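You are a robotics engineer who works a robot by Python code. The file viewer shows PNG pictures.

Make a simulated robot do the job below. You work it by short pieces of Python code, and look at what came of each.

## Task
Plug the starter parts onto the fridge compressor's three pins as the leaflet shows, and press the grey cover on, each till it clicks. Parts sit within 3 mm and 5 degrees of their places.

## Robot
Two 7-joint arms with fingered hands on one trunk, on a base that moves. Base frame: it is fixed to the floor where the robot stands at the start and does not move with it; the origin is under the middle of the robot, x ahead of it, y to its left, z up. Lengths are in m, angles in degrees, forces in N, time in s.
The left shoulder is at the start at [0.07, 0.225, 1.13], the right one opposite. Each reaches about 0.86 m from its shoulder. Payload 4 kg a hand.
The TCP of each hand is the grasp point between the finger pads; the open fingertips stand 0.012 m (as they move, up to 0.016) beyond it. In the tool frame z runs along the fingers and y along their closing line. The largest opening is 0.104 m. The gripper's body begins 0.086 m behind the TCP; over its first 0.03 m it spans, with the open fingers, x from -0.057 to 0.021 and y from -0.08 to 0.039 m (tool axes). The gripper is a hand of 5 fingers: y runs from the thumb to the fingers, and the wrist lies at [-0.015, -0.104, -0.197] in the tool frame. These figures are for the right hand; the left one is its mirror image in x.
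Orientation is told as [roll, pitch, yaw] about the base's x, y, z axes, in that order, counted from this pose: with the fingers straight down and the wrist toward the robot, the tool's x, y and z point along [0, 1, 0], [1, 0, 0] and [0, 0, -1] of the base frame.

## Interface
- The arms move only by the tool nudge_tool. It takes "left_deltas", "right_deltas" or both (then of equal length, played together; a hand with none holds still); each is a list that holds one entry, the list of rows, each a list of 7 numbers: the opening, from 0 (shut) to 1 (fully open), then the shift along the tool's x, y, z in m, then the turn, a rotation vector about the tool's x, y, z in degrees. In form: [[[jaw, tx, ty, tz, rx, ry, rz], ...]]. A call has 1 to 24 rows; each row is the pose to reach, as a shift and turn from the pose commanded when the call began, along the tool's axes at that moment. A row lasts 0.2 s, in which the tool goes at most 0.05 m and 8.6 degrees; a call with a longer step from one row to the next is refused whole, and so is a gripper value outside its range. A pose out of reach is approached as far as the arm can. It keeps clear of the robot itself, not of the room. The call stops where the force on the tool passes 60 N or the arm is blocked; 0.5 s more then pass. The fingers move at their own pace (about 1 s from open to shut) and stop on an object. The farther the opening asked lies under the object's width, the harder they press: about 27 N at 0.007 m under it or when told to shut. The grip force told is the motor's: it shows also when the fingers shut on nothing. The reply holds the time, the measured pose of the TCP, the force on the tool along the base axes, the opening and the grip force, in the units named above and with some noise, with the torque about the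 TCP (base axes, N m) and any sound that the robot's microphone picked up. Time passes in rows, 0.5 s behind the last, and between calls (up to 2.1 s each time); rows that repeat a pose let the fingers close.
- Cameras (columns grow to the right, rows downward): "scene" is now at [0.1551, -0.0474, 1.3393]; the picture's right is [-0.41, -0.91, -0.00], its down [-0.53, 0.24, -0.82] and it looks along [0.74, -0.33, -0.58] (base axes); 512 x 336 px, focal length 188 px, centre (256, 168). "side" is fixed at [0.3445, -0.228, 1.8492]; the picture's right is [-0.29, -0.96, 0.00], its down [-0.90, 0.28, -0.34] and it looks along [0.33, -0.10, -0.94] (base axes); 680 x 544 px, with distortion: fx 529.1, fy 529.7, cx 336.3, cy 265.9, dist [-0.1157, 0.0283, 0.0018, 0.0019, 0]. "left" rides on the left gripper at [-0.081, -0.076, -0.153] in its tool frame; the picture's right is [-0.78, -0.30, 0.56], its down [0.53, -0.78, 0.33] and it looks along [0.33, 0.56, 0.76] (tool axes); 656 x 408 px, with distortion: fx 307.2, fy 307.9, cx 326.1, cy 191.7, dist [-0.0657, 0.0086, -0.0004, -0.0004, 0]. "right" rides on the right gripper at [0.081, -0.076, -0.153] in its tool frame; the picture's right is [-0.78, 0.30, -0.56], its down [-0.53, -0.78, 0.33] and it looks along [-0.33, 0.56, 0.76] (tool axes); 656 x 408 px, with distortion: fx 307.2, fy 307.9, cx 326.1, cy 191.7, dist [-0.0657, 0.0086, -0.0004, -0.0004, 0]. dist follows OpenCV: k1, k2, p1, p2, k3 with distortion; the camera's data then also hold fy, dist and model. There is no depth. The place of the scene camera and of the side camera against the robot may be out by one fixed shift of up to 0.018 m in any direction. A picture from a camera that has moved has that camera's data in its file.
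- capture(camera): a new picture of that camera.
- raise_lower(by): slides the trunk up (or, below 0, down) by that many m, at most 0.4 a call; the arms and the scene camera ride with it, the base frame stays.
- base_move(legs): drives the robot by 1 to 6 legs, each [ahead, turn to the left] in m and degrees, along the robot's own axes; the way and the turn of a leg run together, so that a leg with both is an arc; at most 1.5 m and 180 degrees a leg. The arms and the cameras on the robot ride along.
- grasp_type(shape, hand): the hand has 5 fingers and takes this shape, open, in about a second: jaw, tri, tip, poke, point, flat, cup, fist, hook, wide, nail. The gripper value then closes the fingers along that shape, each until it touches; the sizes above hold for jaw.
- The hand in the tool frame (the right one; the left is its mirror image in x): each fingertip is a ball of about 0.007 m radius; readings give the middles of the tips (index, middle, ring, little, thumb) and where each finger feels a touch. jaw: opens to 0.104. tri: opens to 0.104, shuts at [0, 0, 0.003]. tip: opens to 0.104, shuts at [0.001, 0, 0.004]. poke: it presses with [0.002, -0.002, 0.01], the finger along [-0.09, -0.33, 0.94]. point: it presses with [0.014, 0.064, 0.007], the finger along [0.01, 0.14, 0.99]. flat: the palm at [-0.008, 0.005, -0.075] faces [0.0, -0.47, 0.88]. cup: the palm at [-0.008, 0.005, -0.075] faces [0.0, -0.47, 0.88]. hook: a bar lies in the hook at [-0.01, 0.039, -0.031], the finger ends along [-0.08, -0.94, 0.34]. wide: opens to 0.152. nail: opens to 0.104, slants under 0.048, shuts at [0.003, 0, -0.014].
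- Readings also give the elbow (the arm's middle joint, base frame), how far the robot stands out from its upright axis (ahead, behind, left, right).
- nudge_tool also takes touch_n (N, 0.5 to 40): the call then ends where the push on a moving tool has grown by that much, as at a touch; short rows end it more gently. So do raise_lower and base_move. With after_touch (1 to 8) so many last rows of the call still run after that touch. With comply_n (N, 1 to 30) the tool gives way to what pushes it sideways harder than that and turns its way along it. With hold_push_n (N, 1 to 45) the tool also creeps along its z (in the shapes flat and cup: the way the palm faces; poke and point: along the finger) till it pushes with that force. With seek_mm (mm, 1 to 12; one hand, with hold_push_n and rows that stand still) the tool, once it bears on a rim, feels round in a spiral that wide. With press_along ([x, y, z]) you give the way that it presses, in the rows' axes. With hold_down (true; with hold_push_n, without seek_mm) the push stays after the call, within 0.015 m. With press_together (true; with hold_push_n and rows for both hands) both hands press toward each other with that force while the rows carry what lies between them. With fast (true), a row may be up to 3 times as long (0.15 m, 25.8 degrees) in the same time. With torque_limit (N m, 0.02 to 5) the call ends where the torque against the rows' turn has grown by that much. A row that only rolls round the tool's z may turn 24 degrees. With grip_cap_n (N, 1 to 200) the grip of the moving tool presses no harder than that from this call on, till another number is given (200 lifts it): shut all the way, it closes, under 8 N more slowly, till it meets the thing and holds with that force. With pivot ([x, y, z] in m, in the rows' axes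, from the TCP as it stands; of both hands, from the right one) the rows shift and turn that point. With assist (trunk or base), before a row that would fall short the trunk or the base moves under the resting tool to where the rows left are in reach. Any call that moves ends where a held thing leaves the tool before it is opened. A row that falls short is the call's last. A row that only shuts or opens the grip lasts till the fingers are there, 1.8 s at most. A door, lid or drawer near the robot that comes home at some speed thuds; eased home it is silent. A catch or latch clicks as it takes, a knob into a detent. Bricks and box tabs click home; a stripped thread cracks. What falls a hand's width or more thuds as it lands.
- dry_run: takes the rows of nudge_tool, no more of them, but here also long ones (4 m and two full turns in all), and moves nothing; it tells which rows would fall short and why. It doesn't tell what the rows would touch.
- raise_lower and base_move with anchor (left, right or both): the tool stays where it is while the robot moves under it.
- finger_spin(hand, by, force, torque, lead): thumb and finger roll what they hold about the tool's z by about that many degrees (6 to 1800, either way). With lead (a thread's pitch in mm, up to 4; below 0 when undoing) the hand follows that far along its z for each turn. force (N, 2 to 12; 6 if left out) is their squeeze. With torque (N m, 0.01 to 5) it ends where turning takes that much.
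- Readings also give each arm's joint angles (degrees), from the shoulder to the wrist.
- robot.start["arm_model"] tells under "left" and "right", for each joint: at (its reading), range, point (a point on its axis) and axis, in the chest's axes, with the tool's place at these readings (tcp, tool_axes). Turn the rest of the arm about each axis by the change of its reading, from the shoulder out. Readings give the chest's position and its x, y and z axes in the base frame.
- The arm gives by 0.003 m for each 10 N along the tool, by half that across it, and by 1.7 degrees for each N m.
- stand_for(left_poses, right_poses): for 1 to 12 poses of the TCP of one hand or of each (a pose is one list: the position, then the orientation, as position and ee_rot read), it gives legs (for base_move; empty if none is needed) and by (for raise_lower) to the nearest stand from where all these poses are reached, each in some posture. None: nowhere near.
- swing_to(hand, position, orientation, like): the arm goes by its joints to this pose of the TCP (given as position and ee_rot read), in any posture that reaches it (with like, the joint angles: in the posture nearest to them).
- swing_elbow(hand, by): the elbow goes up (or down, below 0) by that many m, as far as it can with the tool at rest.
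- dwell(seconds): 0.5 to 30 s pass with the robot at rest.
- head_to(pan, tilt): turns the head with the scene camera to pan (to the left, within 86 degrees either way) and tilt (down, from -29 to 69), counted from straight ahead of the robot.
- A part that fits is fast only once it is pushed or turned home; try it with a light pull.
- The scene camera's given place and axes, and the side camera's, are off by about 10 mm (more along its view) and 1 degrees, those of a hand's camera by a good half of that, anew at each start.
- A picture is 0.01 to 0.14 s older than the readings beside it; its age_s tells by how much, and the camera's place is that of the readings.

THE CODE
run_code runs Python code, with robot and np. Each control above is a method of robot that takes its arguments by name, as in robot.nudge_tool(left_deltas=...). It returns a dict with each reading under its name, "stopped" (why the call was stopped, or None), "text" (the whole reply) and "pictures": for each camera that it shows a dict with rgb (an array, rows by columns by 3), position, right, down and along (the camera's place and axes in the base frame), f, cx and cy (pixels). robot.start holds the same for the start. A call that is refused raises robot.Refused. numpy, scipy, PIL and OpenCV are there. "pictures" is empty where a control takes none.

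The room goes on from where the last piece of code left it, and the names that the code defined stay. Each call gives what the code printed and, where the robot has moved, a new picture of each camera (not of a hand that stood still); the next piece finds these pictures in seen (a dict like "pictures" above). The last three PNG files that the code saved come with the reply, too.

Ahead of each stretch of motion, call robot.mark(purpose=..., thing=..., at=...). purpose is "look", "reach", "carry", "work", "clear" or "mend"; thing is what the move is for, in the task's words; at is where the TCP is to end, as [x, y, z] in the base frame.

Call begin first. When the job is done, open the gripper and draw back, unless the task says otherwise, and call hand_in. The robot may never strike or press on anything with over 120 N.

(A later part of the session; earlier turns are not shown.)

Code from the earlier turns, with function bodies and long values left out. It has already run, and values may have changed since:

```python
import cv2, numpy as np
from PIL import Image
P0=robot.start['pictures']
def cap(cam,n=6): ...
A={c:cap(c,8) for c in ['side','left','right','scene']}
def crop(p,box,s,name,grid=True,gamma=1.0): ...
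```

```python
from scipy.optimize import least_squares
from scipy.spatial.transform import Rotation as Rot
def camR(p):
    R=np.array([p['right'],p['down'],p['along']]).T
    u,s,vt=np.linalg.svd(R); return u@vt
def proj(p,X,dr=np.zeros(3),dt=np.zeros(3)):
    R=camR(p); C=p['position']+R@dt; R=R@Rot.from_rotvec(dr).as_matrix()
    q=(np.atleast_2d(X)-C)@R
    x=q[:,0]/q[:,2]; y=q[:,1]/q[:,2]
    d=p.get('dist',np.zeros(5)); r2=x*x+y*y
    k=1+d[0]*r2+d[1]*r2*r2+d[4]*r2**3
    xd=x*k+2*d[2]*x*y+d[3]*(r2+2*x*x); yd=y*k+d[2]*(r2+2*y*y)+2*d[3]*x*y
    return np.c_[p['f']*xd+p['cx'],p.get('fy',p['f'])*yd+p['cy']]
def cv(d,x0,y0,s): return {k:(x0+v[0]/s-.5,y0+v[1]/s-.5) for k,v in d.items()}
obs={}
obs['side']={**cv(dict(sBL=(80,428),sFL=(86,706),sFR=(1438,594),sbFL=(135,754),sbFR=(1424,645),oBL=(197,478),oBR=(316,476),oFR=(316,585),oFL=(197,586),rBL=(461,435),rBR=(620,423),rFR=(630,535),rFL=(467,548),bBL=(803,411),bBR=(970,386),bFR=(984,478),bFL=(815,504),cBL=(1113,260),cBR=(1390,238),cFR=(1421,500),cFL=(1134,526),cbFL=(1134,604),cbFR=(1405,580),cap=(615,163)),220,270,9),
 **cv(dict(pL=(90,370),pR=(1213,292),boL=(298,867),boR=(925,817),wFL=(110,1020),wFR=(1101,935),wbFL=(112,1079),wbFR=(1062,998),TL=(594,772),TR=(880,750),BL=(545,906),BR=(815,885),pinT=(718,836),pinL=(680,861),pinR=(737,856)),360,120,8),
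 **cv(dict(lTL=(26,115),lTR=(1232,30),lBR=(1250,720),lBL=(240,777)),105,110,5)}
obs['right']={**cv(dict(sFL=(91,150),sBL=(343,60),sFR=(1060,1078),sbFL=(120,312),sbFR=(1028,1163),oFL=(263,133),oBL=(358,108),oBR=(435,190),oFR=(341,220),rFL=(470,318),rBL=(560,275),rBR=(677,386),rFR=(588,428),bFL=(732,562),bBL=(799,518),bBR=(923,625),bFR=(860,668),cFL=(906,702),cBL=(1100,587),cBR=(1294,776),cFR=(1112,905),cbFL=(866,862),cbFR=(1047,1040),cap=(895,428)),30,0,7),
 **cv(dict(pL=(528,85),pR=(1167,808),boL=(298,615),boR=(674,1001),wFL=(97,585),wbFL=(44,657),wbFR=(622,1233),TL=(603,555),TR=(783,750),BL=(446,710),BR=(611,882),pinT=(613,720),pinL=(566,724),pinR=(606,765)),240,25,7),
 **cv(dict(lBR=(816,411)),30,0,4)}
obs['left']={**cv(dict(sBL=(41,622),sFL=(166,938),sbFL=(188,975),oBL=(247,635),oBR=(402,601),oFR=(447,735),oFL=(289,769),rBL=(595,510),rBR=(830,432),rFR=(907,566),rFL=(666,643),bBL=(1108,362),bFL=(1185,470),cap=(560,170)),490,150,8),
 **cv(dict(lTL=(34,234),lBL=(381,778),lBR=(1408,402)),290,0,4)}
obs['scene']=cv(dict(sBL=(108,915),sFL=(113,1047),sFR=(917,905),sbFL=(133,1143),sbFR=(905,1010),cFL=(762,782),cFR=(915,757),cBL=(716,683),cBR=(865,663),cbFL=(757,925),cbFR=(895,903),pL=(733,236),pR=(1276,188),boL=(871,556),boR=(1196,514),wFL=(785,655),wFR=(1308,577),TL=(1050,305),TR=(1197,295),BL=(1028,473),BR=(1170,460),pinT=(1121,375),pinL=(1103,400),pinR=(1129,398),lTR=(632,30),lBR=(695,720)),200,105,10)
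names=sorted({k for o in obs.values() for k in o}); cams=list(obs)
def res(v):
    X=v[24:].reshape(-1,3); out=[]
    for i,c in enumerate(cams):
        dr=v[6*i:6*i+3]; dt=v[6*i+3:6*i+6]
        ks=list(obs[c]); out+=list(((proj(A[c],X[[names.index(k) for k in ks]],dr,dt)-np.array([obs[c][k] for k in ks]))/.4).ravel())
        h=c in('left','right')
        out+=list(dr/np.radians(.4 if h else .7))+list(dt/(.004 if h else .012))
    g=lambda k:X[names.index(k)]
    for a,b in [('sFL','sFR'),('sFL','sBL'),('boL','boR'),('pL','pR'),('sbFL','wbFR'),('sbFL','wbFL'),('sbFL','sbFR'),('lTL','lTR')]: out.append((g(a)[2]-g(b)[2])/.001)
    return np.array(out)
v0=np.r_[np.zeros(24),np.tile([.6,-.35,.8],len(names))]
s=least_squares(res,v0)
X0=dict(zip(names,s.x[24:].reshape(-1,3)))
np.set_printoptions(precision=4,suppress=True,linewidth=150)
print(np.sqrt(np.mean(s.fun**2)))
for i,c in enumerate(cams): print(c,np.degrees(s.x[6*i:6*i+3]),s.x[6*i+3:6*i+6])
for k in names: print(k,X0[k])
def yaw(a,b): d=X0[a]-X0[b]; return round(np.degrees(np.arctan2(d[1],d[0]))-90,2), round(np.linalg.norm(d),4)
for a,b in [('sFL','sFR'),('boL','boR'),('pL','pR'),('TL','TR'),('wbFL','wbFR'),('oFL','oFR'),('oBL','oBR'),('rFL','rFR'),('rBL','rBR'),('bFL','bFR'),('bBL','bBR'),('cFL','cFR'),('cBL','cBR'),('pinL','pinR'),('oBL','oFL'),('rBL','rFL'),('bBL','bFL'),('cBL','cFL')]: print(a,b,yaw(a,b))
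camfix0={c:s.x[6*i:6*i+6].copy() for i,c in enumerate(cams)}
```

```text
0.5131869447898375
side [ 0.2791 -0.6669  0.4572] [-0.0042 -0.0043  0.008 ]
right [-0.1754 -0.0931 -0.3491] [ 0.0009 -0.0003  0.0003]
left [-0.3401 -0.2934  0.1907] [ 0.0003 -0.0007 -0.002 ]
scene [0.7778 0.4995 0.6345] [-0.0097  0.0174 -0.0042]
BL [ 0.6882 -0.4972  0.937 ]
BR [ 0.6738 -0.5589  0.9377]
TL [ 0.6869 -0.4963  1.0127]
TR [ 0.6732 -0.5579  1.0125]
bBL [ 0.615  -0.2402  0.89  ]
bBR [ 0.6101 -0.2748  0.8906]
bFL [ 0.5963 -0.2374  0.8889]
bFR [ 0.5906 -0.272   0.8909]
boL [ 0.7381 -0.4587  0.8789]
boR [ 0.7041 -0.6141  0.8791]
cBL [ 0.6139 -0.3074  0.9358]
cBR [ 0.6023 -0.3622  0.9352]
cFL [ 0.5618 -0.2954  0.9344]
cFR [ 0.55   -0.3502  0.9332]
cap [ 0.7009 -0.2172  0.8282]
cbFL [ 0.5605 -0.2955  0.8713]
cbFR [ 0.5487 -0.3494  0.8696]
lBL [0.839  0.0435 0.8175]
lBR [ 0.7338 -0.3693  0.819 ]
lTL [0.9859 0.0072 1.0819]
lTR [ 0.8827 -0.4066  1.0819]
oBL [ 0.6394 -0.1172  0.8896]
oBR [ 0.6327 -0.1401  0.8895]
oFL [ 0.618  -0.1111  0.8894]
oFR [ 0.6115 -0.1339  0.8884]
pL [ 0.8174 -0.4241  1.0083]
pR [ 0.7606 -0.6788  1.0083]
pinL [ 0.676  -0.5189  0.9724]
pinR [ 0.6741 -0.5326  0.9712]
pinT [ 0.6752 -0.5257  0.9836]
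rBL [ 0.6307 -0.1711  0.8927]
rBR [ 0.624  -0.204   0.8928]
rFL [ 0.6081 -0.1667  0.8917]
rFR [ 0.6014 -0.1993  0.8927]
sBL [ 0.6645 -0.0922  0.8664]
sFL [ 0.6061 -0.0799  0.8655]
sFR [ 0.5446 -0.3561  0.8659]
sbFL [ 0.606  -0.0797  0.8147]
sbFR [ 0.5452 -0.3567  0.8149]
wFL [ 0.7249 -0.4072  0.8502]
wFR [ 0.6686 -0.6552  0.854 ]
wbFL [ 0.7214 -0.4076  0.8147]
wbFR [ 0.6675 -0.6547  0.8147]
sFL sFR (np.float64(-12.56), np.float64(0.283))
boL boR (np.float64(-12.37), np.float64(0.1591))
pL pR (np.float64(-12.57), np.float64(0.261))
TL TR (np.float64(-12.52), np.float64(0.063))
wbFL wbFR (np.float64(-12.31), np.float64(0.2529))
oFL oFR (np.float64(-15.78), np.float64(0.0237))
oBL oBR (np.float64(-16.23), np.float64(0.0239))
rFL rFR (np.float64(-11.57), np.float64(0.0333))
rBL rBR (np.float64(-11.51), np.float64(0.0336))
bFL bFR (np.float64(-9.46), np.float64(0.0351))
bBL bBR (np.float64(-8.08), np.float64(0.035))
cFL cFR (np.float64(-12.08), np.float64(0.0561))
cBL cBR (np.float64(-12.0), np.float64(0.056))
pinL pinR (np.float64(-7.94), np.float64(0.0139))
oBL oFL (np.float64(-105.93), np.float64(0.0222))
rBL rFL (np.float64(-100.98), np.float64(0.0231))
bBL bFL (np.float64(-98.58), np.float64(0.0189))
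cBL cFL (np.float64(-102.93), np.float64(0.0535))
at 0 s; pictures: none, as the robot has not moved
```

```python
def rect(p,fix,O,ex,ey,W,H,res):
    xs=np.arange(int(W/res))*res; ys=np.arange(int(H/res))*res
    G=O+xs[None,:,None]*ex+ys[:,None,None]*ey
    uv=proj(p,G.reshape(-1,3),fix[:3],fix[3:]).reshape(len(ys),len(xs),2).astype(np.float32)
    return cv2.remap(p['rgb'],uv[...,0],uv[...,1],cv2.INTER_LANCZOS4)
ex=X0['lTR']-X0['lTL']; Wl=np.linalg.norm(ex); ex/=Wl; ey=X0['lBL']-X0['lTL']; Hl=np.linalg.norm(ey); ey/=Hl
O=X0['lTL']+ex*.11+ey*.035
Image.fromarray(np.vstack([rect(A[c],camfix0[c],O,ex,ey,.315,.15,.0002) for c in('side','left')])).save('a.png')
yb=np.radians(-12.5)
U=np.array([np.cos(yb),np.sin(yb),0]); V=np.array([-np.sin(yb),np.cos(yb),0]); Z=np.array([0,0,1.])
R0=np.array([[0,1,0],[1,0,0],[0,0,-1.]]).T
def R_of(e): return Rot.from_euler('xyz',e,degrees=True).as_matrix()@R0
def e_of(R): return Rot.from_matrix(R@R0.T).as_euler('xyz',degrees=True)
def Rg(yaw,pitch,roll=0):
    a=np.radians(yaw); t=np.radians(pitch)
    u=np.array([np.cos(a),np.sin(a),0]); v=np.array([-np.sin(a),np.cos(a),0])
    z=u*np.cos(t)-Z*np.sin(t); y=-v; x=np.cross(y,z)
    return Rot.from_rotvec(u*np.radians(roll)).as_matrix()@np.array([x,y,z]).T
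cur=dict(p=np.array(robot.start['right_position']),R=R_of(robot.start['right_ee_rot']))
def row(j,p,R,base=None):
    b=base or cur
    return [float(j)]+list(map(float,b['R'].T@(p-b['p'])))+list(map(float,np.degrees(Rot.from_matrix(b['R'].T@R).as_rotvec())))
olp=np.mean([X0[k] for k in('oBL','oBR','oFL','oFR')],0)-Z*.011
for pit in (20,30,40):
    Rr=Rg(-16,pit); Rp=Rg(-12.5,pit)
    rows=[row(.5,olp-U*.08+Z*.06,Rr),row(.5,olp,Rr),row(.3,olp+Z*.12,Rr),row(.3,X0['pinT']-U*.1,Rp),row(.3,X0['pinT']-U*.012,Rp)]
    print(pit,e_of(Rr),robot.dry_run(right_deltas=[rows])['text'])
```

```text
20 [  70.    0. -106.] right hand would fall short: row 1, 2, 3, 4, 5 (row 1: joint 4 at its end (1 is at the shoulder); short by 0.299 m and 74.0 degrees; another posture of the arm reaches the last pose; with assist the robot looks for a place from which the rows are in reach)
right fingertips at the last pose, as now bent (base frame): [[0.656, -0.581, 0.988], [0.651, -0.581, 0.971], [0.641, -0.579, 0.957], [0.619, -0.572, 0.949], [0.678, -0.466, 0.982]]
30 [  60.    0. -106.] right hand would fall short: row 1, 2, 3, 4, 5 (row 1: joint 4 at its end (1 is at the shoulder); short by 0.275 m and 66.0 degrees; another posture of the arm reaches the last pose; with assist the robot looks for a place from which the rows are in reach)
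right fingertips at the last pose, as now bent (base frame): [[0.656, -0.581, 0.987], [0.649, -0.581, 0.971], [0.637, -0.578, 0.959], [0.614, -0.571, 0.955], [0.678, -0.466, 0.982]]
40 [  50.    0. -106.] right hand would fall short: row 1, 2, 3, 4 (row 1: joint 1, 7 at its end (1 is at the shoulder); short by 0.143 m and 33.0 degrees; another posture of the arm reaches the last pose; with assist the robot looks for a place from which the rows are in reach)
right fingertips at the last pose, as now bent (base frame): [[0.657, -0.581, 0.986], [0.647, -0.58, 0.972], [0.633, -0.577, 0.962], [0.61, -0.57, 0.962], [0.678, -0.466, 0.982]]
at 0 s; pictures: scene, side, a.png
```

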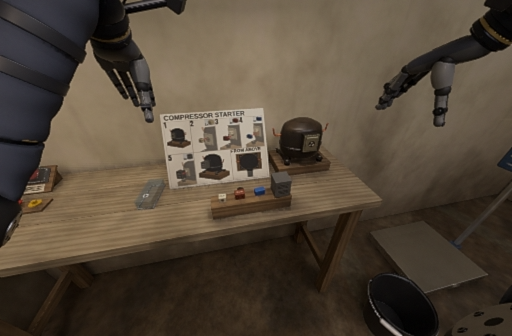

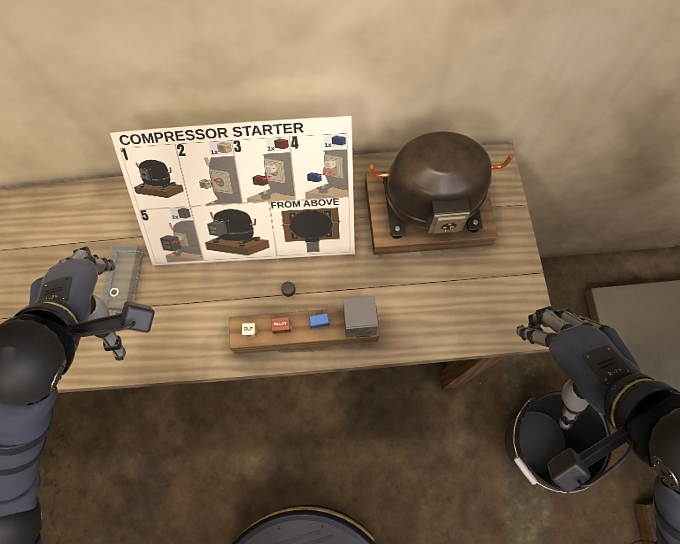

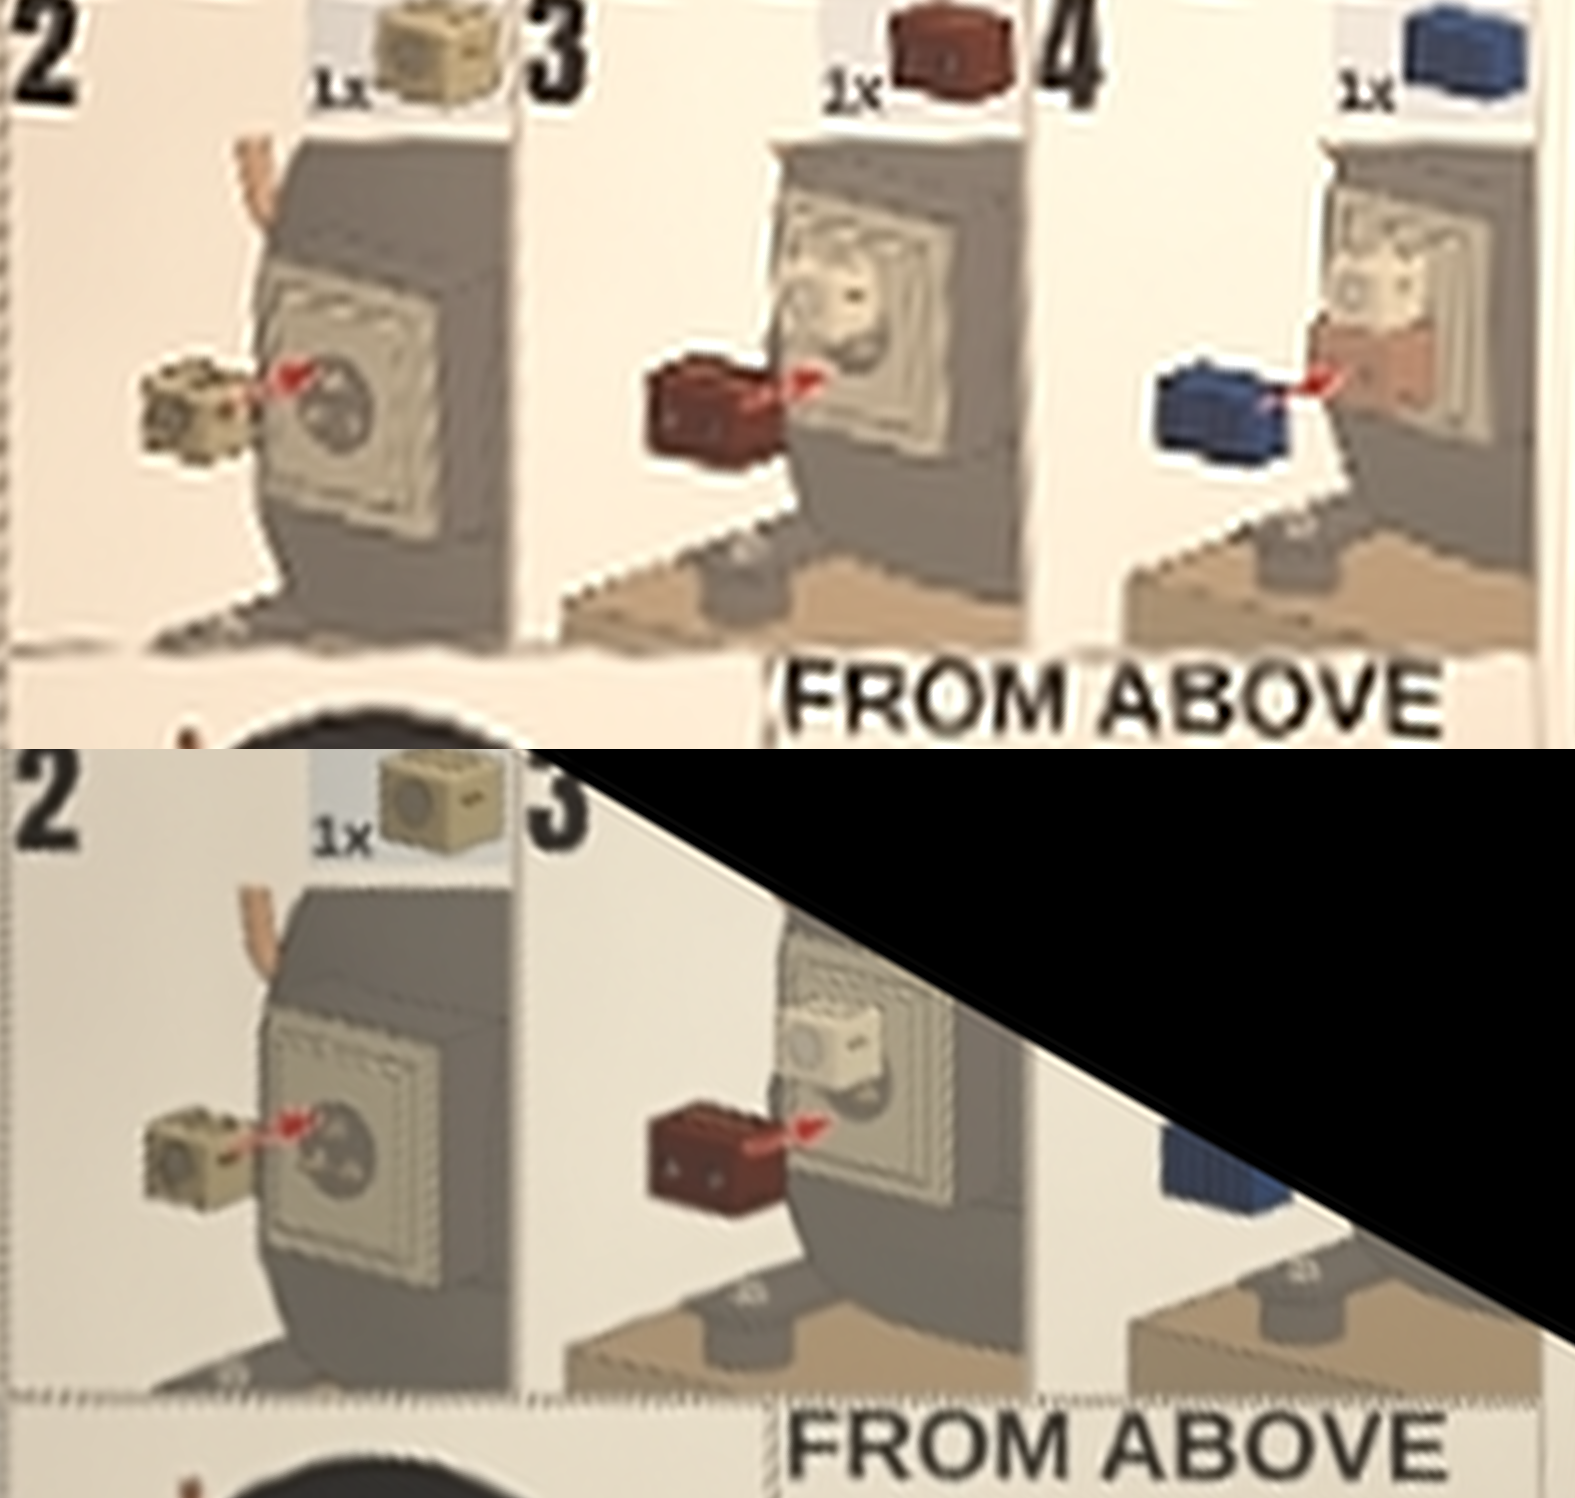

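```python
AM=robot.start['arm_model']
def fk(q,hand='right',chest=np.array([0,0,1.1293]),allp=False):
    m=AM[hand]; R=np.eye(3); t=np.zeros(3); pts=[]
    for i in range(7):
        a=np.array(m['axis'][i]); a=a/np.linalg.norm(a); p=np.array(m['point'][i])
        pts.append(R@p+t+chest)
        Ri=Rot.from_rotvec(a*np.radians(q[i]-m['at'][i])).as_matrix()
        t=R@(p-Ri@p)+t; R=R@Ri
    P=R@np.array(m['tcp'])+t+chest; Rt=R@np.array(m['tool_axes']).T
    return (P,Rt,np.array(pts)) if allp else (P,Rt)
rng_=np.array(AM['right']['range'])
def ik(p,R,q0,w=.0002,hand='right',chest=np.array([0,0,1.1293])):
    def f(q):
        P,Rt=fk(q,hand,chest)
        return np.r_[(P-p)*10,Rot.from_matrix(Rt@R.T).as_rotvec()*2,(q-q0)*w]
    s=least_squares(f,np.clip(q0,rng_[:,0]+.1,rng_[:,1]-.1),bounds=(rng_[:,0],rng_[:,1]))
    return s.x,np.linalg.norm(s.fun[:6])
rs=np.random.RandomState(0)
for nm,p,R in [('olp',olp,Rg(-16,30)),('pin',X0['pinT']-U*.012,Rg(-12.5,30))]:
    sol=[]
    for i in range(40):
        q,e=ik(p,R,rs.uniform(rng_[:,0],rng_[:,1]),w=1e-5)
        if e<.005: sol.append(q)
    print(nm)
    for q in sorted(sol,key=lambda q:(np.sign(q[5]),q[2])): print(np.round(q),fk(q,allp=True)[2][3])
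```

```text
olp
[  85.    7. -114.   82.   42. -114. -155.] [ 0.3978 -0.2449  1.0943]
[  84.    7. -112.   82.   40. -115. -156.] [ 0.3968 -0.248   1.0871]
[  84.    7. -112.   82.   40. -115. -156.] [ 0.3968 -0.248   1.0871]
[  84.    7. -112.   82.   40. -115. -156.] [ 0.3968 -0.248   1.0871]
[  84.    7. -112.   82.   40. -115. -156.] [ 0.3968 -0.248   1.0871]
[  84.    7. -112.   82.   40. -115. -156.] [ 0.3968 -0.248   1.0871]
[  84.    7. -112.   82.   40. -115. -156.] [ 0.3968 -0.248   1.0871]
[  41.    0.  -51.   82.  -40. -115.  152.] [ 0.2941 -0.2107  0.8871]
[  41.    0.  -51.   82.  -40. -115.  152.] [ 0.2941 -0.2107  0.8871]
[  41.    0.  -51.   82.  -40. -115.  152.] [ 0.2941 -0.2107  0.8871]
[  41.    0.  -51.   82.  -40. -115.  152.] [ 0.2941 -0.2107  0.8871]
[  33.   -7.  -38.   82.  -55. -107.  144.] [ 0.2614 -0.1707  0.8656]
[ 26. -19. -23.  82. -72. -94. 137.] [ 0.2219 -0.109   0.8598]
[ 26. -19. -23.  82. -72. -94. 137.] [ 0.2218 -0.1087  0.8598]
[ 25. -23. -19.  82. -77. -90. 136.] [ 0.2126 -0.0915  0.8628]
[ 24. -23. -19.  82. -77. -90. 136.] [ 0.2119 -0.0901  0.8631]
[  93.    2. -126.   82. -125.  107.   32.] [ 0.4002 -0.2203  1.1374]
[  84.    7. -112.   82. -140.  115.   24.] [ 0.3968 -0.248   1.0872]
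[  84.    7. -112.   82. -140.  115.   24.] [ 0.3968 -0.248   1.0872]
[  84.    7. -112.   82. -140.  115.   24.] [ 0.3968 -0.2481  1.0872]
[ 41.   0. -51.  82. 140. 115. -28.] [ 0.2941 -0.2107  0.887 ]
[ 41.   0. -51.  82. 140. 115. -28.] [ 0.2941 -0.2107  0.887 ]
[ 41.   0. -51.  82. 140. 115. -28.] [ 0.2941 -0.2107  0.887 ]
[ 27. -17. -26.  82. 111.  96. -42.] [ 0.2283 -0.1203  0.8589]
[ 25. -23. -19.  82. 103.  90. -44.] [ 0.2122 -0.091   0.8629]
[ 25. -23. -19.  82. 103.  90. -44.] [ 0.2121 -0.0908  0.8629]
[ 24. -23. -19.  82. 103.  90. -44.] [ 0.2118 -0.0901  0.8631]
pin
[  99.   62. -114.   92.   25.  -77.  172.] [ 0.2393 -0.5078  1.1497]
[ 83.  64. -91.  92.  19. -80. 164.] [ 0.2322 -0.5119  1.1083]
[ 82.  64. -90.  92.  19. -80. 164.] [ 0.232  -0.5119  1.1066]
[ 74.  63. -79.  92.  16. -81. 160.] [ 0.2297 -0.511   1.0873]
[ 56.  59. -53.  92.   8. -83. 150.] [ 0.2265 -0.5008  1.037 ]
[ 37.  43. -17.  92.  -9. -83. 129.] [ 0.2341 -0.4445  0.945 ]
[ -50.  147.    6.   92.   46.  -54. -155.] [ 0.296  -0.4028  1.2918]
[ 37.  12.  16.  92. -33. -71.  97.] [ 0.2785 -0.2964  0.8833]
[ -53.  136.   19.   92.   41.  -63. -165.] [ 0.2752 -0.4489  1.2592]
[ 39.   5.  23.  92. -37. -67.  91.] [ 0.2908 -0.2631  0.8867]
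[ 41.   1.  28.  92. -40. -64.  86.] [ 0.3004 -0.2388  0.893 ]
[ 45.  -5.  35.  92. -44. -59.  80.] [ 0.3136 -0.207   0.9069]
[ 52. -14.  48.  92. -49. -50.  70.] [ 0.3349 -0.161   0.9425]
[ 60. -19.  59.  92. -52. -43.  62.] [ 0.3491 -0.1343  0.9777]
[ 68. -23.  71.  92. -53. -36.  53.] [ 0.3615 -0.1155  1.0188]
[ 69. -23.  72.  92. -53. -35.  51.] [ 0.3631 -0.1134  1.0253]
[ 69. -23.  72.  92. -53. -35.  51.] [ 0.3631 -0.1134  1.0253]
[105. -19. 121.  92.  -6. -12. -32.] [ 0.3796 -0.1332  1.1992]
[  74.   63.  -78.   92. -164.   81.  -20.] [ 0.2295 -0.511   1.0865]
[  74.   63.  -78.   92. -164.   81.  -20.] [ 0.2295 -0.511   1.0865]
[  74.   63.  -78.   92. -164.   81.  -20.] [ 0.2295 -0.511   1.0865]
[  74.   63.  -78.   92. -164.   81.  -20.] [ 0.2295 -0.511   1.0865]
[ 35.  34.  -7.  92. 164.  81. -60.] [ 0.2427 -0.409   0.9164]
[ 35.  34.  -7.  92. 164.  81. -60.] [ 0.2427 -0.409   0.9164]
[ 35.  31.  -3.  92. 161.  80. -64.] [ 0.2476 -0.3917  0.9063]
[ 35.  23.   5.  92. 155.  77. -72.] [ 0.2586 -0.3551  0.8915]
[ 35.  23.   5.  92. 155.  77. -72.] [ 0.259  -0.354   0.8911]
[ -50.  147.    6.   92. -134.   54.   25.] [ 0.296  -0.4028  1.2918]
[ 36.  15.  13.  92. 149.  73. -80.] [ 0.2728 -0.3123  0.8837]
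[  48.   -9.   41.   92.  134.   55. -105.] [ 0.324  -0.1834  0.9223]
[  69.  -23.   72.   92.  127.   35. -129.] [ 0.363  -0.1134  1.0251]
[102. -20. 118.  92. 164.  12. 160.] [ 0.3802 -0.1272  1.1876]
[102. -20. 118.  92. 164.  12. 160.] [ 0.3802 -0.1272  1.1876]
[102. -20. 118.  92. 164.  12. 160.] [ 0.3802 -0.1272  1.1876]
at 0 s; pictures: none, as the robot has not moved
```

```python
import time
cov=np.mean([X0[k] for k in('cBL','cBR','cFL','cFR')],0)-Z*.03
def keyposes(pit):
    Rr=Rg(-16,pit); Rp=Rg(-12.5,pit)
    return [(olp-U*.06+Z*.06,Rr),(olp,Rr),(olp+Z*.08,Rr),(cov,Rp),(X0['pinT']-U*.12,Rp),(X0['pinT']-U*.012,Rp)]
for pit in (30,40):
    r=robot.stand_for(right_poses=[list(map(float,p))+list(map(float,e_of(R))) for p,R in keyposes(pit)])
    print(r['text'])
# analytic wrist bend over the elbow circle
L1=np.linalg.norm(np.array(AM['right']['point'][3])-AM['right']['point'][1]); 
print(L1,[np.linalg.norm(np.array(AM['right']['point'][i+1])-AM['right']['point'][i]) for i in range(6)])
def evalstand(bx,by,h,dz,pit,q0=np.array([40,30,-30,80,150,80,-40.])):
    Rb=Rot.from_euler('z',h,degrees=True).as_matrix(); out=[]
    for p,R in keyposes(pit):
        q,e=ik(Rb.T@(p-np.array([bx,by,dz])),Rb.T@R,q0,w=.0005)
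        out.append((q,e))
    return out
t=time.time()
for c in [(0,0,0,0,30),(0,0,0,.15,40),(-.1,0,0,0,30),(0,0,-25,0,30),(0,0,-25,.1,40),(0.05,.15,-12,0,30),(0.05,.15,-12,.1,35),(0.1,.2,-12,.1,35),(0.13,.15,-25,.1,35),(0.15,.2,-30,.1,35)]:
    o=evalstand(*c); print(c)
    for q,e in o: print('   ',np.round(q),round(e,3))
print(time.time()-t)
```

```text
legs: [[0.0, -90.0], [-0.075, 0.0], [0.0, 90.0]]
by: 0.0
legs: [[0.0, -90.0], [-0.075, 0.0], [0.0, 90.0]]
by: 0.0
0.3305109529198692 [np.float64(0.07), np.float64(0.09892204001131395), np.float64(0.23184309349212887), np.float64(0.1012447035651742), np.float64(0.21086249073744714), np.float64(0.055060058118385595)]
(0, 0, 0, 0, 30)
    [ 30. -10. -40.  97. 116. 115. -49.] 0.001
    [ 37.  -3. -45.  82. 134. 112. -32.] 0.0
    [ 41.  -6. -39.  88. 128. 115. -45.] 0.001
    [ 25.  27. -31. 113. 149. 105. -42.] 0.0
    [ 17.  34.   4. 117. 164.  91. -65.] 0.001
    [ 35.  34.  -7.  92. 164.  81. -60.] 0.001
(0, 0, 0, 0.15, 40)
    [ 28.  -3. -47.  83. 136. 114. -30.] 0.0
    [ 33.  -6. -43.  61. 139.  99. -21.] 0.001
    [ 36.  -4. -43.  74. 140. 109. -31.] 0.0
    [ 18.  24. -33.  96. 151.  94. -34.] 0.0
    [  8.  36.  -4. 105. 164.  83. -53.] 0.001
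    [ 29.  33. -13.  79. 164.  74. -53.] 0.001
(-0.1, 0, 0, 0, 30)
    [ 48.  -7. -43.  74. 136. 112. -35.] 0.0
    [ 51.  -9. -41.  52. 139.  97. -24.] 0.001
    [ 56.  -8. -40.  59. 140. 104. -33.] 0.001
    [ 37.  21. -32.  90. 151.  94. -41.] 0.0
    [ 35.  35. -11.  95. 164.  85. -57.] 0.001
    [ 55.  31. -23.  63. 164.  70. -52.] 0.0
(0, 0, -25, 0, 30)
    [ 48. -23. -67.  73. 146. 115. -30.] 0.019
    [ 57. -23. -77.  54. 164. 103. -14.] 0.078
    [ 62. -23. -72.  61. 164. 109. -22.] 0.072
    [ 39.   1. -48.  89. 146.  93. -44.] 0.0
    [ 45.  19. -34.  96. 164.  86. -56.] 0.0
    [ 59.   8. -35.  63. 162.  71. -53.] 0.0
(0, 0, -25, 0.1, 40)
    [ 46. -23. -71.  62. 157. 110. -23.] 0.003
    [ 49. -23. -75.  46. 164.  93. -16.] 0.218
    [ 54. -23. -70.  55. 164. 102. -23.] 0.157
    [ 36.  -1. -48.  77. 148.  88. -43.] 0.0
    [ 41.  17. -35.  87. 164.  83. -57.] 0.0
    [ 57.   5. -35.  51. 161.  67. -55.] 0.001
(0.05, 0.15, -12, 0, 30)
    [ 30.   7. -45. 113. 134. 115. -50.] 0.0
    [ 32.   7. -45.  96. 139. 104. -39.] 0.0
    [ 40.   6. -43. 102. 142. 112. -48.] 0.0
    [ 24.  36. -27. 110. 162.  88. -44.] 0.0
    [  33.   10.   27.  101.  164.   68. -103.] 0.005
    [ 44.  23.   6.  74. 164.  61. -82.] 0.002
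(0.05, 0.15, -12, 0.1, 35)
    [ 24.   9. -47. 104. 138. 109. -39.] 0.0
    [ 27.   6. -45.  85. 140.  96. -31.] 0.0
    [ 32.   7. -44.  94. 142. 105. -40.] 0.0
    [ 20.  34. -31. 100. 159.  80. -38.] 0.0
    [ 23.  14.  22.  95. 164.  61. -94.] 0.005
    [ 39.  25.  -1.  66. 164.  55. -73.] 0.002
(0.1, 0.2, -12, 0.1, 35)
    [ 17.  19. -44. 117. 141. 109. -40.] 0.0
    [ 20.  16. -43.  98. 142.  97. -33.] 0.0
    [ 26.  17. -41. 108. 145. 106. -42.] 0.0
    [ 11.  44. -25. 106. 164.  76. -36.] 0.0
    [  47.   -7.   65.   95.  164.   52. -147.] 0.036
    [ 37.  19.  22.  69. 164.  50. -95.] 0.004
(0.13, 0.15, -25, 0.1, 35)
    [ 21.   5. -58. 110. 134. 109. -42.] 0.0
    [ 23.   2. -55.  91. 137.  97. -34.] 0.0
    [ 29.   1. -54. 100. 139. 106. -43.] 0.0
    [ 21.  30. -39. 105. 157.  80. -41.] 0.0
    [  24.    1.   20.   99.  164.   60. -106.] 0.009
    [ 38.  16.  -5.  73. 164.  56. -79.] 0.002
(0.15, 0.2, -30, 0.1, 35)
    [ 21.   9. -57. 112. 139. 104. -44.] 0.0
    [ 23.   5. -55.  93. 140.  92. -36.] 0.0
    [ 29.   4. -54. 103. 143. 101. -45.] 0.0
    [ 24.  31. -39. 101. 161.  73. -43.] 0.0
    [  38.  -12.   38.   90.  164.   52. -130.] 0.017
    [ 45.  11.   1.  62. 164.  48. -88.] 0.003
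9.171626091003418
at 0 s; pictures: scene, side
```

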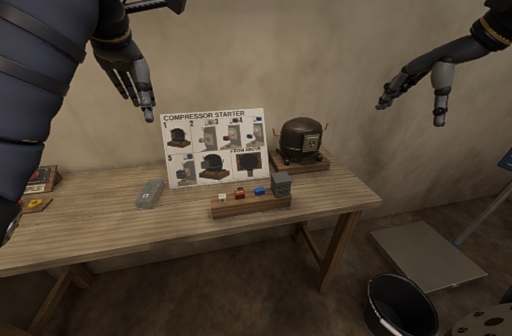

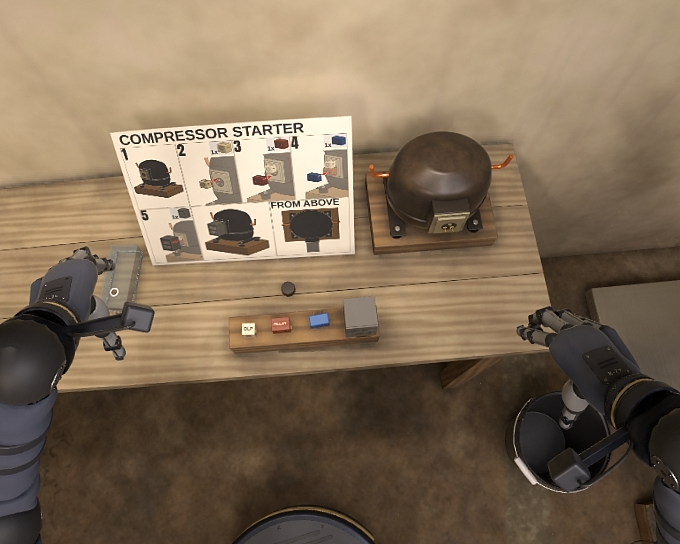

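```python
def rv(a,th):
    K=np.array([[0,-a[2],a[1]],[a[2],0,-a[0]],[-a[1],a[0],0]]); return np.eye(3)+np.sin(th)*K+(1-np.cos(th))*K@K
mR=AM['right']; AX=[np.array(a)/np.linalg.norm(a) for a in mR['axis']]; PT=[np.array(p) for p in mR['point']]
def fkj(q,chest):
    R=np.eye(3); t=np.zeros(3); ax=[];pt=[]
    for i in range(7):
        ax.append(R@AX[i]); pt.append(R@PT[i]+t+chest)
        Ri=rv(AX[i],np.radians(q[i]-mR['at'][i])); t=R@(PT[i]-Ri@PT[i])+t; R=R@Ri
    P=R@np.array(mR['tcp'])+t+chest; ax=np.array(ax); pt=np.array(pt)
    return P,R@np.array(mR['tool_axes']).T,np.vstack([np.cross(ax,P-pt).T,ax.T]),pt
def ik2(p,R,q0,chest,n=120):
    q=np.array(q0,float)
    for it in range(n):
        P,Rt,J,pt=fkj(q,chest)
        e=np.r_[p-P,Rot.from_matrix(R@Rt.T).as_rotvec()]
        Ji=J.T@np.linalg.inv(J@J.T+1e-5*np.eye(6))
        g=np.exp(-(q-rng_[:,0])/15)-np.exp(-(rng_[:,1]-q)/15)
        dq=Ji@e+(np.eye(7)-Ji@J)@np.clip(g,-2,2)*.25*(it<n-8)
        dq=np.degrees(dq); dq*=min(1,10/max(1e-9,abs(dq).max())); q+=dq
    return q,np.linalg.norm(e),pt
for c in [(0,0,0,.1,35),(0,0,0,.2,35),(0,0,0,.25,35),(0,0,0,.25,45),(-.05,0,0,.15,35),(0,.15,0,.1,35),(0,.15,0,.2,35),(0,0,15,.22,35)]:
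    bx,by,h,dz,pit=c; Rb=Rot.from_euler('z',h,degrees=True).as_matrix(); print(c)
    for p,R in keyposes(pit):
        q,e,pt=ik2(Rb.T@(p-np.array([bx,by,0])),Rb.T@R,[35,10,-30,80,-40,-95,140],np.array([0,0,1.1293+dz]))
        print('   ',np.round(q),round(e,3),'margin',round(np.minimum(q-rng_[:,0],rng_[:,1]-q).min()),pt[3])
```

```text
(0, 0, 0, 0.1, 35)
    [  19.  -14.  -32.   89.  -67. -103.  138.] 0.0 margin 9 [ 0.1909 -0.1321  0.9362]
    [ 27. -11. -32.  70. -58. -96. 151.] 0.0 margin 12 [ 0.2328 -0.1495  0.9519]
    [  30.  -13.  -30.   80.  -60. -102.  138.] 0.0 margin 10 [ 0.2448 -0.1414  0.9617]
    [ 11.   7. -12. 102. -47. -83. 129.] 0.0 margin 30 [ 0.1511 -0.2612  0.9111]
    [ 10.  22.   9. 111. -24. -79. 111.] 0.0 margin 33 [ 0.1438 -0.3498  0.9325]
    [ 28.  25.   0.  85. -24. -72. 117.] 0.0 margin 43 [ 0.2297 -0.3638  0.9757]
(0, 0, 0, 0.2, 35)
    [ 17. -12. -33.  75. -64. -96. 154.] 0.0 margin 11 [ 0.1785 -0.1445  1.0278]
    [ 28. -14. -29.  48. -61. -85. 167.] 0.0 margin 5 [ 0.2335 -0.1344  1.0569]
    [ 27. -11. -32.  66. -58. -94. 154.] 0.0 margin 12 [ 0.2312 -0.1491  1.0511]
    [  8.   6. -13.  87. -52. -72. 143.] 0.0 margin 29 [ 0.1343 -0.2533  1.0065]
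    [  4.  20.   6. 100. -30. -66. 124.] 0.0 margin 43 [ 0.111  -0.3388  1.0219]
    [ 24.  21.   1.  74. -32. -59. 126.] 0.0 margin 44 [ 0.2136 -0.3412  1.0555]
(0, 0, 0, 0.25, 35)
    [ 17. -13. -32.  65. -64. -91. 162.] 0.0 margin 10 [ 0.1788 -0.1409  1.0789]
    [ 33. -19. -21.  28. -69. -77. 179.] 0.0 margin -7 [ 0.2537 -0.1126  1.1288]
    [ 27. -13. -31.  56. -59. -89. 162.] 0.0 margin 10 [ 0.2305 -0.1426  1.1025]
    [  8.   3. -10.  77. -58. -65. 150.] 0.0 margin 22 [ 0.1357 -0.2383  1.0558]
    [  3.  17.   7.  92. -35. -59. 129.] 0.0 margin 40 [ 0.1066 -0.3235  1.0661]
    [ 24.  17.   4.  65. -39. -51. 131.] 0.0 margin 40 [ 0.2158 -0.3225  1.0995]
(0, 0, 0, 0.25, 45)
    [ 20. -12. -32.  67. -55. -96. 152.] 0.0 margin 11 [ 0.1945 -0.1449  1.0839]
    [ 34. -16. -28.  33. -53. -81. 167.] 0.0 margin 5 [ 0.2621 -0.1259  1.1295]
    [ 31. -11. -32.  57. -48. -94. 153.] 0.0 margin 12 [ 0.248  -0.1492  1.1115]
    [ 12.   6. -14.  79. -46. -74. 140.] 0.0 margin 29 [ 0.1551 -0.2571  1.0617]
    [  7.  22.   3.  92. -26. -70. 121.] 0.0 margin 45 [ 0.1259 -0.3481  1.0779]
    [ 28.  23.  -5.  64. -27. -62. 125.] 0.0 margin 46 [ 0.2314 -0.3502  1.1197]
(-0.05, 0, 0, 0.15, 35)
    [ 27. -13. -33.  71. -59. -98. 150.] 0.0 margin 10 [ 0.2295 -0.1424  1.002 ]
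    [ 38. -14. -30.  43. -55. -86. 164.] 0.0 margin 8 [ 0.2784 -0.1336  1.0398]
    [ 38. -12. -32.  60. -52. -96. 151.] 0.0 margin 11 [ 0.2811 -0.1477  1.0372]
    [ 18.   7. -14.  84. -48. -76. 138.] 0.0 margin 30 [ 0.1872 -0.2585  0.9723]
    [ 15.  22.   3.  95. -28. -71. 120.] 0.0 margin 44 [ 0.1691 -0.3475  0.9891]
    [ 36.  22.  -4.  66. -30. -62. 125.] 0.0 margin 45 [ 0.2645 -0.3469  1.0419]
(0, 0.15, 0, 0.1, 35)
    [ 13.  -2. -18. 105. -58. -93. 127.] 0.0 margin 21 [ 0.1638 -0.2085  0.913 ]
    [ 20.   1. -19.  85. -53. -85. 139.] 0.0 margin 24 [ 0.2002 -0.2251  0.9257]
    [ 24.  -0. -17.  94. -53. -92. 127.] 0.0 margin 23 [ 0.2197 -0.2165  0.935 ]
    [  9.  19.   3.  99. -31. -70. 123.] 0.0 margin 42 [ 0.1384 -0.3336  0.925 ]
    [  9.  39.  17.  93.  -6. -64. 112.] 0.0 margin 51 [ 0.1298 -0.4378  0.9839]
    [ 35.  39.   1.  64. -11. -55. 114.] 0.0 margin 58 [ 0.2321 -0.4314  1.0289]
(0, 0.15, 0, 0.2, 35)
    [  9.   0. -20.  91. -58. -85. 143.] 0.0 margin 23 [ 0.1413 -0.22    1.0067]
    [ 19.  -2. -16.  67. -59. -74. 154.] 0.0 margin 18 [ 0.1943 -0.2105  1.0236]
    [ 19.   1. -19.  82. -54. -84. 142.] 0.0 margin 24 [ 0.1972 -0.2246  1.0244]
    [  7.  14.   4.  84. -42. -56. 134.] 0.0 margin 37 [ 0.1299 -0.3047  1.0144]
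    [  8.  31.  17.  82. -16. -50. 117.] 0.0 margin 54 [ 0.1252 -0.4015  1.0556]
    [ 34.  32.   6.  49. -23. -40. 120.] 0.0 margin 47 [ 0.2407 -0.4     1.1073]
(0, 0, 15, 0.22, 35)
    [  7.  -8. -17.  86. -68. -94. 153.] 0.0 margin 15 [ 0.131  -0.1745  1.0285]
    [ 17.  -7. -11.  64. -67. -84. 163.] 0.0 margin 9 [ 0.1841 -0.1781  1.0428]
    [ 16.  -6. -14.  80. -64. -92. 150.] 0.0 margin 17 [ 0.1799 -0.1862  1.0402]
    [ -4.   6.   6.  94. -53. -68. 144.] 0.0 margin 28 [ 0.0659 -0.2625  1.0211]
    [-11.  17.  29. 104. -28. -60. 123.] 0.0 margin 40 [ 0.0271 -0.3291  1.0387]
    [  8.  23.  25.  82. -31. -56. 123.] 0.0 margin 46 [ 0.1292 -0.3616  1.0545]
at 0 s; pictures: none, as the robot has not moved
```

```python
q_now=np.array(robot.start['right_joint angles'])
def testpath(bx,by,h,dz,pit):
    Rb=Rot.from_euler('z',h,degrees=True).as_matrix(); ch=np.array([0,0,1.1293])
    tf=lambda p,R:(Rb.T@(p-np.array([bx,by,dz])),Rb.T@R)
    Rr=Rg(-16,pit); Rp=Rg(-12.5,pit)
    K=[tf(*k) for k in [(olp-U*.035+Z*.05,Rr),(olp,Rr),(olp+Z*.05,Rr),(cov+Z*.12,Rp),(X0['pinT']-U*.10,Rp),(X0['pinT']-U*.012,Rp),(X0['pinT']-U*.10,Rp),(cov+Z*.12-U*.03,Rp),(olp-V*.06+Z*.05-U*.035,Rp),(olp-V*.06,Rp)]]
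    q1,e,_=ik2(*K[0],[35,10,-30,80,-40,-95,140],ch)
    rows=[]
    for s_ in np.linspace(0,1,9)[1:-1]:
        P,Rt,_,_=fkj(q_now+(q1-q_now)*s_,ch); rows.append(row(.5,P,Rt))
        if bx==by==h==0 and dz==.1 and pit==35: print(P,e_of(Rt))
    rows+=[row(.5,*k) for k in K]
    print((bx,by,h,dz,pit),robot.dry_run(right_deltas=[rows])['text'].split('\nright fingertips')[0])
for c in [(0,0,0,.1,35),(0,0,0,.15,35),(0,0,0,.15,40),(-.05,0,0,.1,35),(0,0,10,.12,35),(0,.1,0,.1,35),(0,.15,0,.1,35),(0,.15,0,.05,30)]:
    testpath(*c)
```

```text
[ 0.419  -0.538   1.0989] [  9.2662   5.6414 -24.3767]
[ 0.4574 -0.5554  0.9878] [ 11.5066  12.7149 -46.2756]
[ 0.4872 -0.5402  0.8804] [  8.7949  15.8049 -65.8897]
[ 0.5118 -0.4956  0.7921] [  6.3999  13.0614 -81.5165]
[ 0.5355 -0.4265  0.7356] [  8.9573   6.5846 -92.0293]
[ 0.5608 -0.3373  0.7197] [ 18.2719   0.1143 -98.7202]
[ 0.5833 -0.232   0.75  ] [  34.1304   -2.8597 -103.3688]
(0, 0, 0, 0.1, 35) every row is in reach
(0, 0, 0, 0.15, 35) every row is in reach
(0, 0, 0, 0.15, 40) every row is in reach
(-0.05, 0, 0, 0.1, 35) every row is in reach
(0, 0, 10, 0.12, 35) every row is in reach
(0, 0.1, 0, 0.1, 35) every row is in reach
(0, 0.15, 0, 0.1, 35) every row is in reach
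(0, 0.15, 0, 0.05, 30) every row is in reach
at 0 s; pictures: scene, side
```

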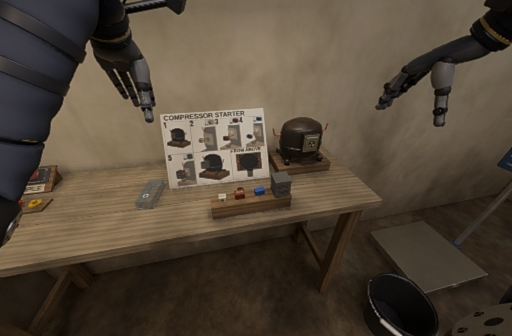

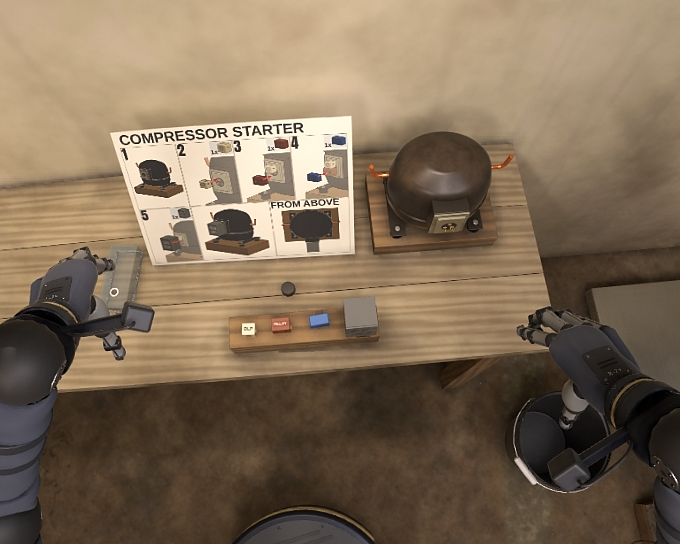

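```python
def testpath2(dz,pit,W1off=(-.13,0,.06)):
    tf=lambda p,R:(p-np.array([0,0,dz]),R)
    Rr=Rg(-16,pit); Rp=Rg(-12.5,pit)
    W1=X0['pinT']+U*W1off[0]+V*W1off[1]+Z*W1off[2]
    K=[tf(*k) for k in [(W1,Rp),(cov+Z*.13-U*.0,Rp),(olp-U*.035+Z*.05,Rr),(olp,Rr),(olp+Z*.05,Rr),(cov+Z*.12,Rp),(X0['pinT']-U*.10,Rp),(X0['pinT']-U*.012,Rp),(X0['pinT']-U*.10,Rp),(cov+Z*.12-U*.03,Rp),(olp-V*.06+Z*.05-U*.035,Rp),(olp-V*.06,Rp)]]
    rows=[row(.5,*k) for k in K]
    print((dz,pit,W1off),robot.dry_run(right_deltas=[rows])['text'].split('\nright fingertips')[0])
for dz in (0,.05,.1,.15):
    for pit in (30,35,40): testpath2(dz,pit)
```

```text
(0, 30, (-0.13, 0, 0.06)) every row is in reach
(0, 35, (-0.13, 0, 0.06)) every row is in reach
(0, 40, (-0.13, 0, 0.06)) right hand would fall short: row 3 (row 3: the arm would meet the robot's body; short by 0.022 m and 0.0 degrees; another posture of the arm reaches the last pose; with assist the robot looks for a place from which the rows are in reach)
(0.05, 30, (-0.13, 0, 0.06)) every row is in reach
(0.05, 35, (-0.13, 0, 0.06)) every row is in reach
(0.05, 40, (-0.13, 0, 0.06)) every row is in reach
(0.1, 30, (-0.13, 0, 0.06)) every row is in reach
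(0.1, 35, (-0.13, 0, 0.06)) every row is in reach
(0.1, 40, (-0.13, 0, 0.06)) every row is in reach
(0.15, 30, (-0.13, 0, 0.06)) every row is in reach
(0.15, 35, (-0.13, 0, 0.06)) every row is in reach
(0.15, 40, (-0.13, 0, 0.06)) every row is in reach
at 0 s; pictures: scene, side
```

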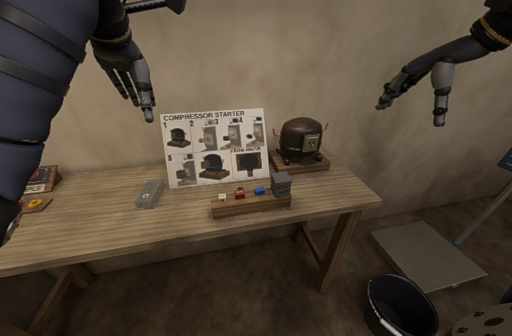

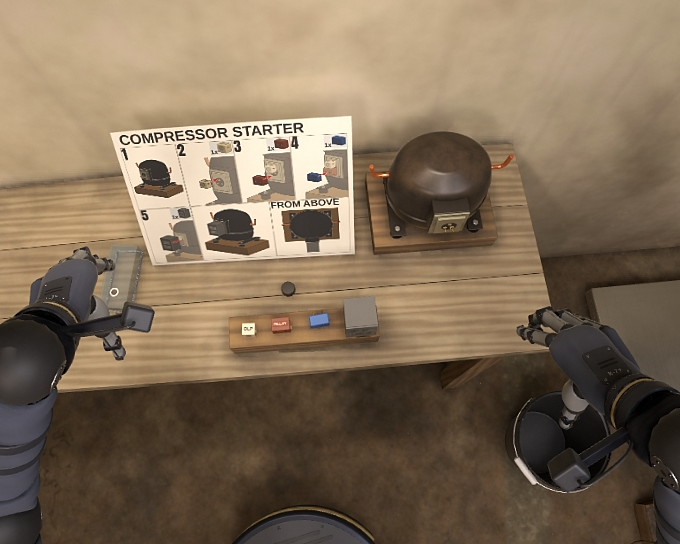

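```python
from scipy.spatial.transform import Slerp
from scipy.interpolate import PchipInterpolator
last=None; LOG=[]
def upd(r,sync=False):
    global last
    last=r; LOG.append({k:v for k,v in r.items() if k!='pictures'})
    if sync: cur['p']=np.array(r['right_position']); cur['R']=R_of(r['right_ee_rot'])
    return r
def B(p): p=np.asarray(p); return np.array([p@U,p@V,p[2]])
def Wd(b): return b[0]*U+b[1]*V+b[2]*Z
def show(r=None):
    r=r or last
    print('t',r['clock'],'stopped',r['stopped'],'| uvz',B(r['right_position']),'rot',r['right_ee_rot'],'| cmd',B(cur['p']),'| F uvz',B(r['right_wrist_force']).round(1),'T',r['right_torque'],'open',r['right_opening'],'grip',r['right_grasp_force'],'q',r['right_joint angles'])
    ex={k:v for k,v in r.items() if k not in robot.start and k!='pictures'}
    if ex: print('   extra',ex)
def path(ways,jaw,vmax=.04,wmax=7.5,nmin=3,hold=0):
    # ways: list of (p,R); smooth curve through them, eased at both ends
    Ps=[cur['p']]+[w[0] for w in ways]; Rs=Rot.from_matrix([cur['R']]+[w[1] for w in ways])
    d=[max(np.linalg.norm(Ps[i+1]-Ps[i])/vmax,np.degrees((Rs[i+1]*Rs[i].inv()).magnitude())/wmax,1e-3) for i in range(len(ways))]
    T=np.r_[0,np.cumsum(d)]; f=PchipInterpolator(T,np.array(Ps)); sl=Slerp(T,Rs)
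    n=max(nmin,int(np.ceil(T[-1]))+1)
    while True:
        w=np.minimum(1,np.minimum(np.arange(n)+.8,n-np.arange(n)-.4)/2.); s=np.clip(np.cumsum(w)/w.sum()*T[-1],0,T[-1])
        pp=np.vstack([Ps[0],f(s)]); rr=sl(np.r_[0,s])
        if np.linalg.norm(np.diff(pp,axis=0),axis=1).max()<=min(.049,vmax*1.15) and np.degrees((rr[1:]*rr[:-1].inv()).magnitude()).max()<=min(8.5,wmax*1.12): break
        n+=1
    js=np.linspace(*jaw,n+1)[1:] if isinstance(jaw,tuple) else [jaw]*n
    out=[(j,p,R) for j,p,R in zip(js,pp[1:],rr[1:].as_matrix())]
    return out+[out[-1]]*hold
def play(pts,check=True,**kw):
    for i in range(0,len(pts),24):
        ch=pts[i:i+24]; rows=[row(*q) for q in ch]
        if check:
            t=robot.dry_run(right_deltas=[rows])['text']
            if 'every row is in reach' not in t: print('DRY',t); return None
        r=robot.nudge_tool(right_deltas=[rows],**kw)
        free=r['stopped'] is None and 'hold_push_n' not in kw and 'comply_n' not in kw
        if free: cur['p']=ch[-1][1].copy(); cur['R']=ch[-1][2].copy()
        upd(r,sync=not free); cur['j']=ch[-1][0]
        if r['stopped']: break
    show(); return r
PIT=32
Rp=Rg(-12.5,PIT); Rr=Rg(-16,PIT)
W1=X0['pinT']-U*.125+V*.04+Z*.045
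robot.mark(purpose='reach',thing='OLP (overload protector)',at=list(map(float,olp)))
upd(robot.raise_lower(by=.08),True); show()
upd(robot.grasp_type(shape='tip',hand='right'),True); show(); print(last['right_fingertips'])
pts=path([(W1,Rp)],(1,.45)); print(len(pts))
r=play(pts)
print(r['text'])
```

```text
t 1.6 stopped None | uvz [ 0.4702 -0.3988  1.2762] rot [-0.1, 0.0, 0.1] | cmd [ 0.4702 -0.3988  1.2762] | F uvz [0.5 0.5 0. ] T [-0.02, 0.03, -0.02] open 0.1037 grip 0.0 q [16.6, 91.4, 35.8, 102.1, 94.6, -104.8, 13.4]
t 2.5 stopped None | uvz [ 0.4688 -0.3984  1.2775] rot [-0.1, 0.0, 0.1] | cmd [ 0.4688 -0.3984  1.2775] | F uvz [ 0.1 -0.2  0.7] T [0.01, 0.01, -0.01] open 0.0977 grip 0.1 q [16.6, 91.5, 35.8, 102.1, 94.7, -104.8, 13.4]
[[0.0006, 0.0582, 0.0021], [-0.0092, -0.0031, -0.043], [-0.0255, -0.0071, -0.0527], [-0.0355, -0.0088, -0.0548], [0.0004, -0.0591, 0.0023]]
17
t 6.6 stopped None | uvz [ 0.6483 -0.324   1.029 ] rot [57.8, 0.1, -102.7] | cmd [ 0.648  -0.3271  1.0286] | F uvz [-0.3  0.5 -0.1] T [0.01, 0.01, 0.0] open 0.0458 grip 0.0 q [16.9, 29.6, -2.0, 117.3, -22.1, -93.6, 117.8]
   extra {"right joints allow a turn about the tool's z of": [230.0, -130.0]}
clock: 6.6
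left_position: [0.6115, 0.0012, 1.284]
left_ee_rot: [0.0, 0.0, 0.0]
left_wrist_force: [-0.7, -0.3, -0.5]
left_torque: [-0.03, 0.01, 0.03]
left_opening: 0.1039
left_grasp_force: 0.0
left_shape: jaw
left_fingertips: [[-0.0063, 0.0582, 0.0026], [0.0114, 0.0596, 0.004], [0.0281, 0.0602, 0.0005], [0.0434, 0.0571, -0.0195], [-0.0005, -0.059, 0.0025]]
left_joint angles: [95.0, -2.7, -38.6, 67.4, 34.2, -115.0, 40.9]
left_elbow: [0.3964, 0.199, 1.2553]
right_position: [0.5628, -0.4566, 1.029]
right_ee_rot: [57.8, 0.1, -102.7]
right_wrist_force: [-0.2, 0.6, -0.1]
right_torque: [0.01, 0.01, 0.0]
right_opening: 0.0458
right_grasp_force: 0.0
right_shape: tip
right_fingertips: [[0.0001, 0.0298, 0.0035], [-0.0086, -0.0044, -0.0474], [-0.0245, -0.0067, -0.0544], [-0.0356, -0.0083, -0.0623], [0.0002, -0.0293, 0.0027]]
right_joint angles: [16.9, 29.6, -2.0, 117.3, -22.1, -93.6, 117.8]
right_elbow: [0.1741, -0.3826, 0.9383]
right joints allow a turn about the tool's z of: [230.0, -130.0]
trunk travel left (down, up): [-0.705, 0.235]
robot x, y, heading: [-0.0014, -0.0011, -0.1]
stands out: [0.687, 0.27, 0.308, 0.505]
chest position: [0.0009, 0.0002, 1.209]
chest axes: [[1.0, 0.0, -0.0001], [0.0, 1.0, 0.0002], [0.0001, -0.0002, 1.0]]
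head pan, tilt: [-24.2, 35.2]
at 7 s; pictures: scene, right, left, side
```

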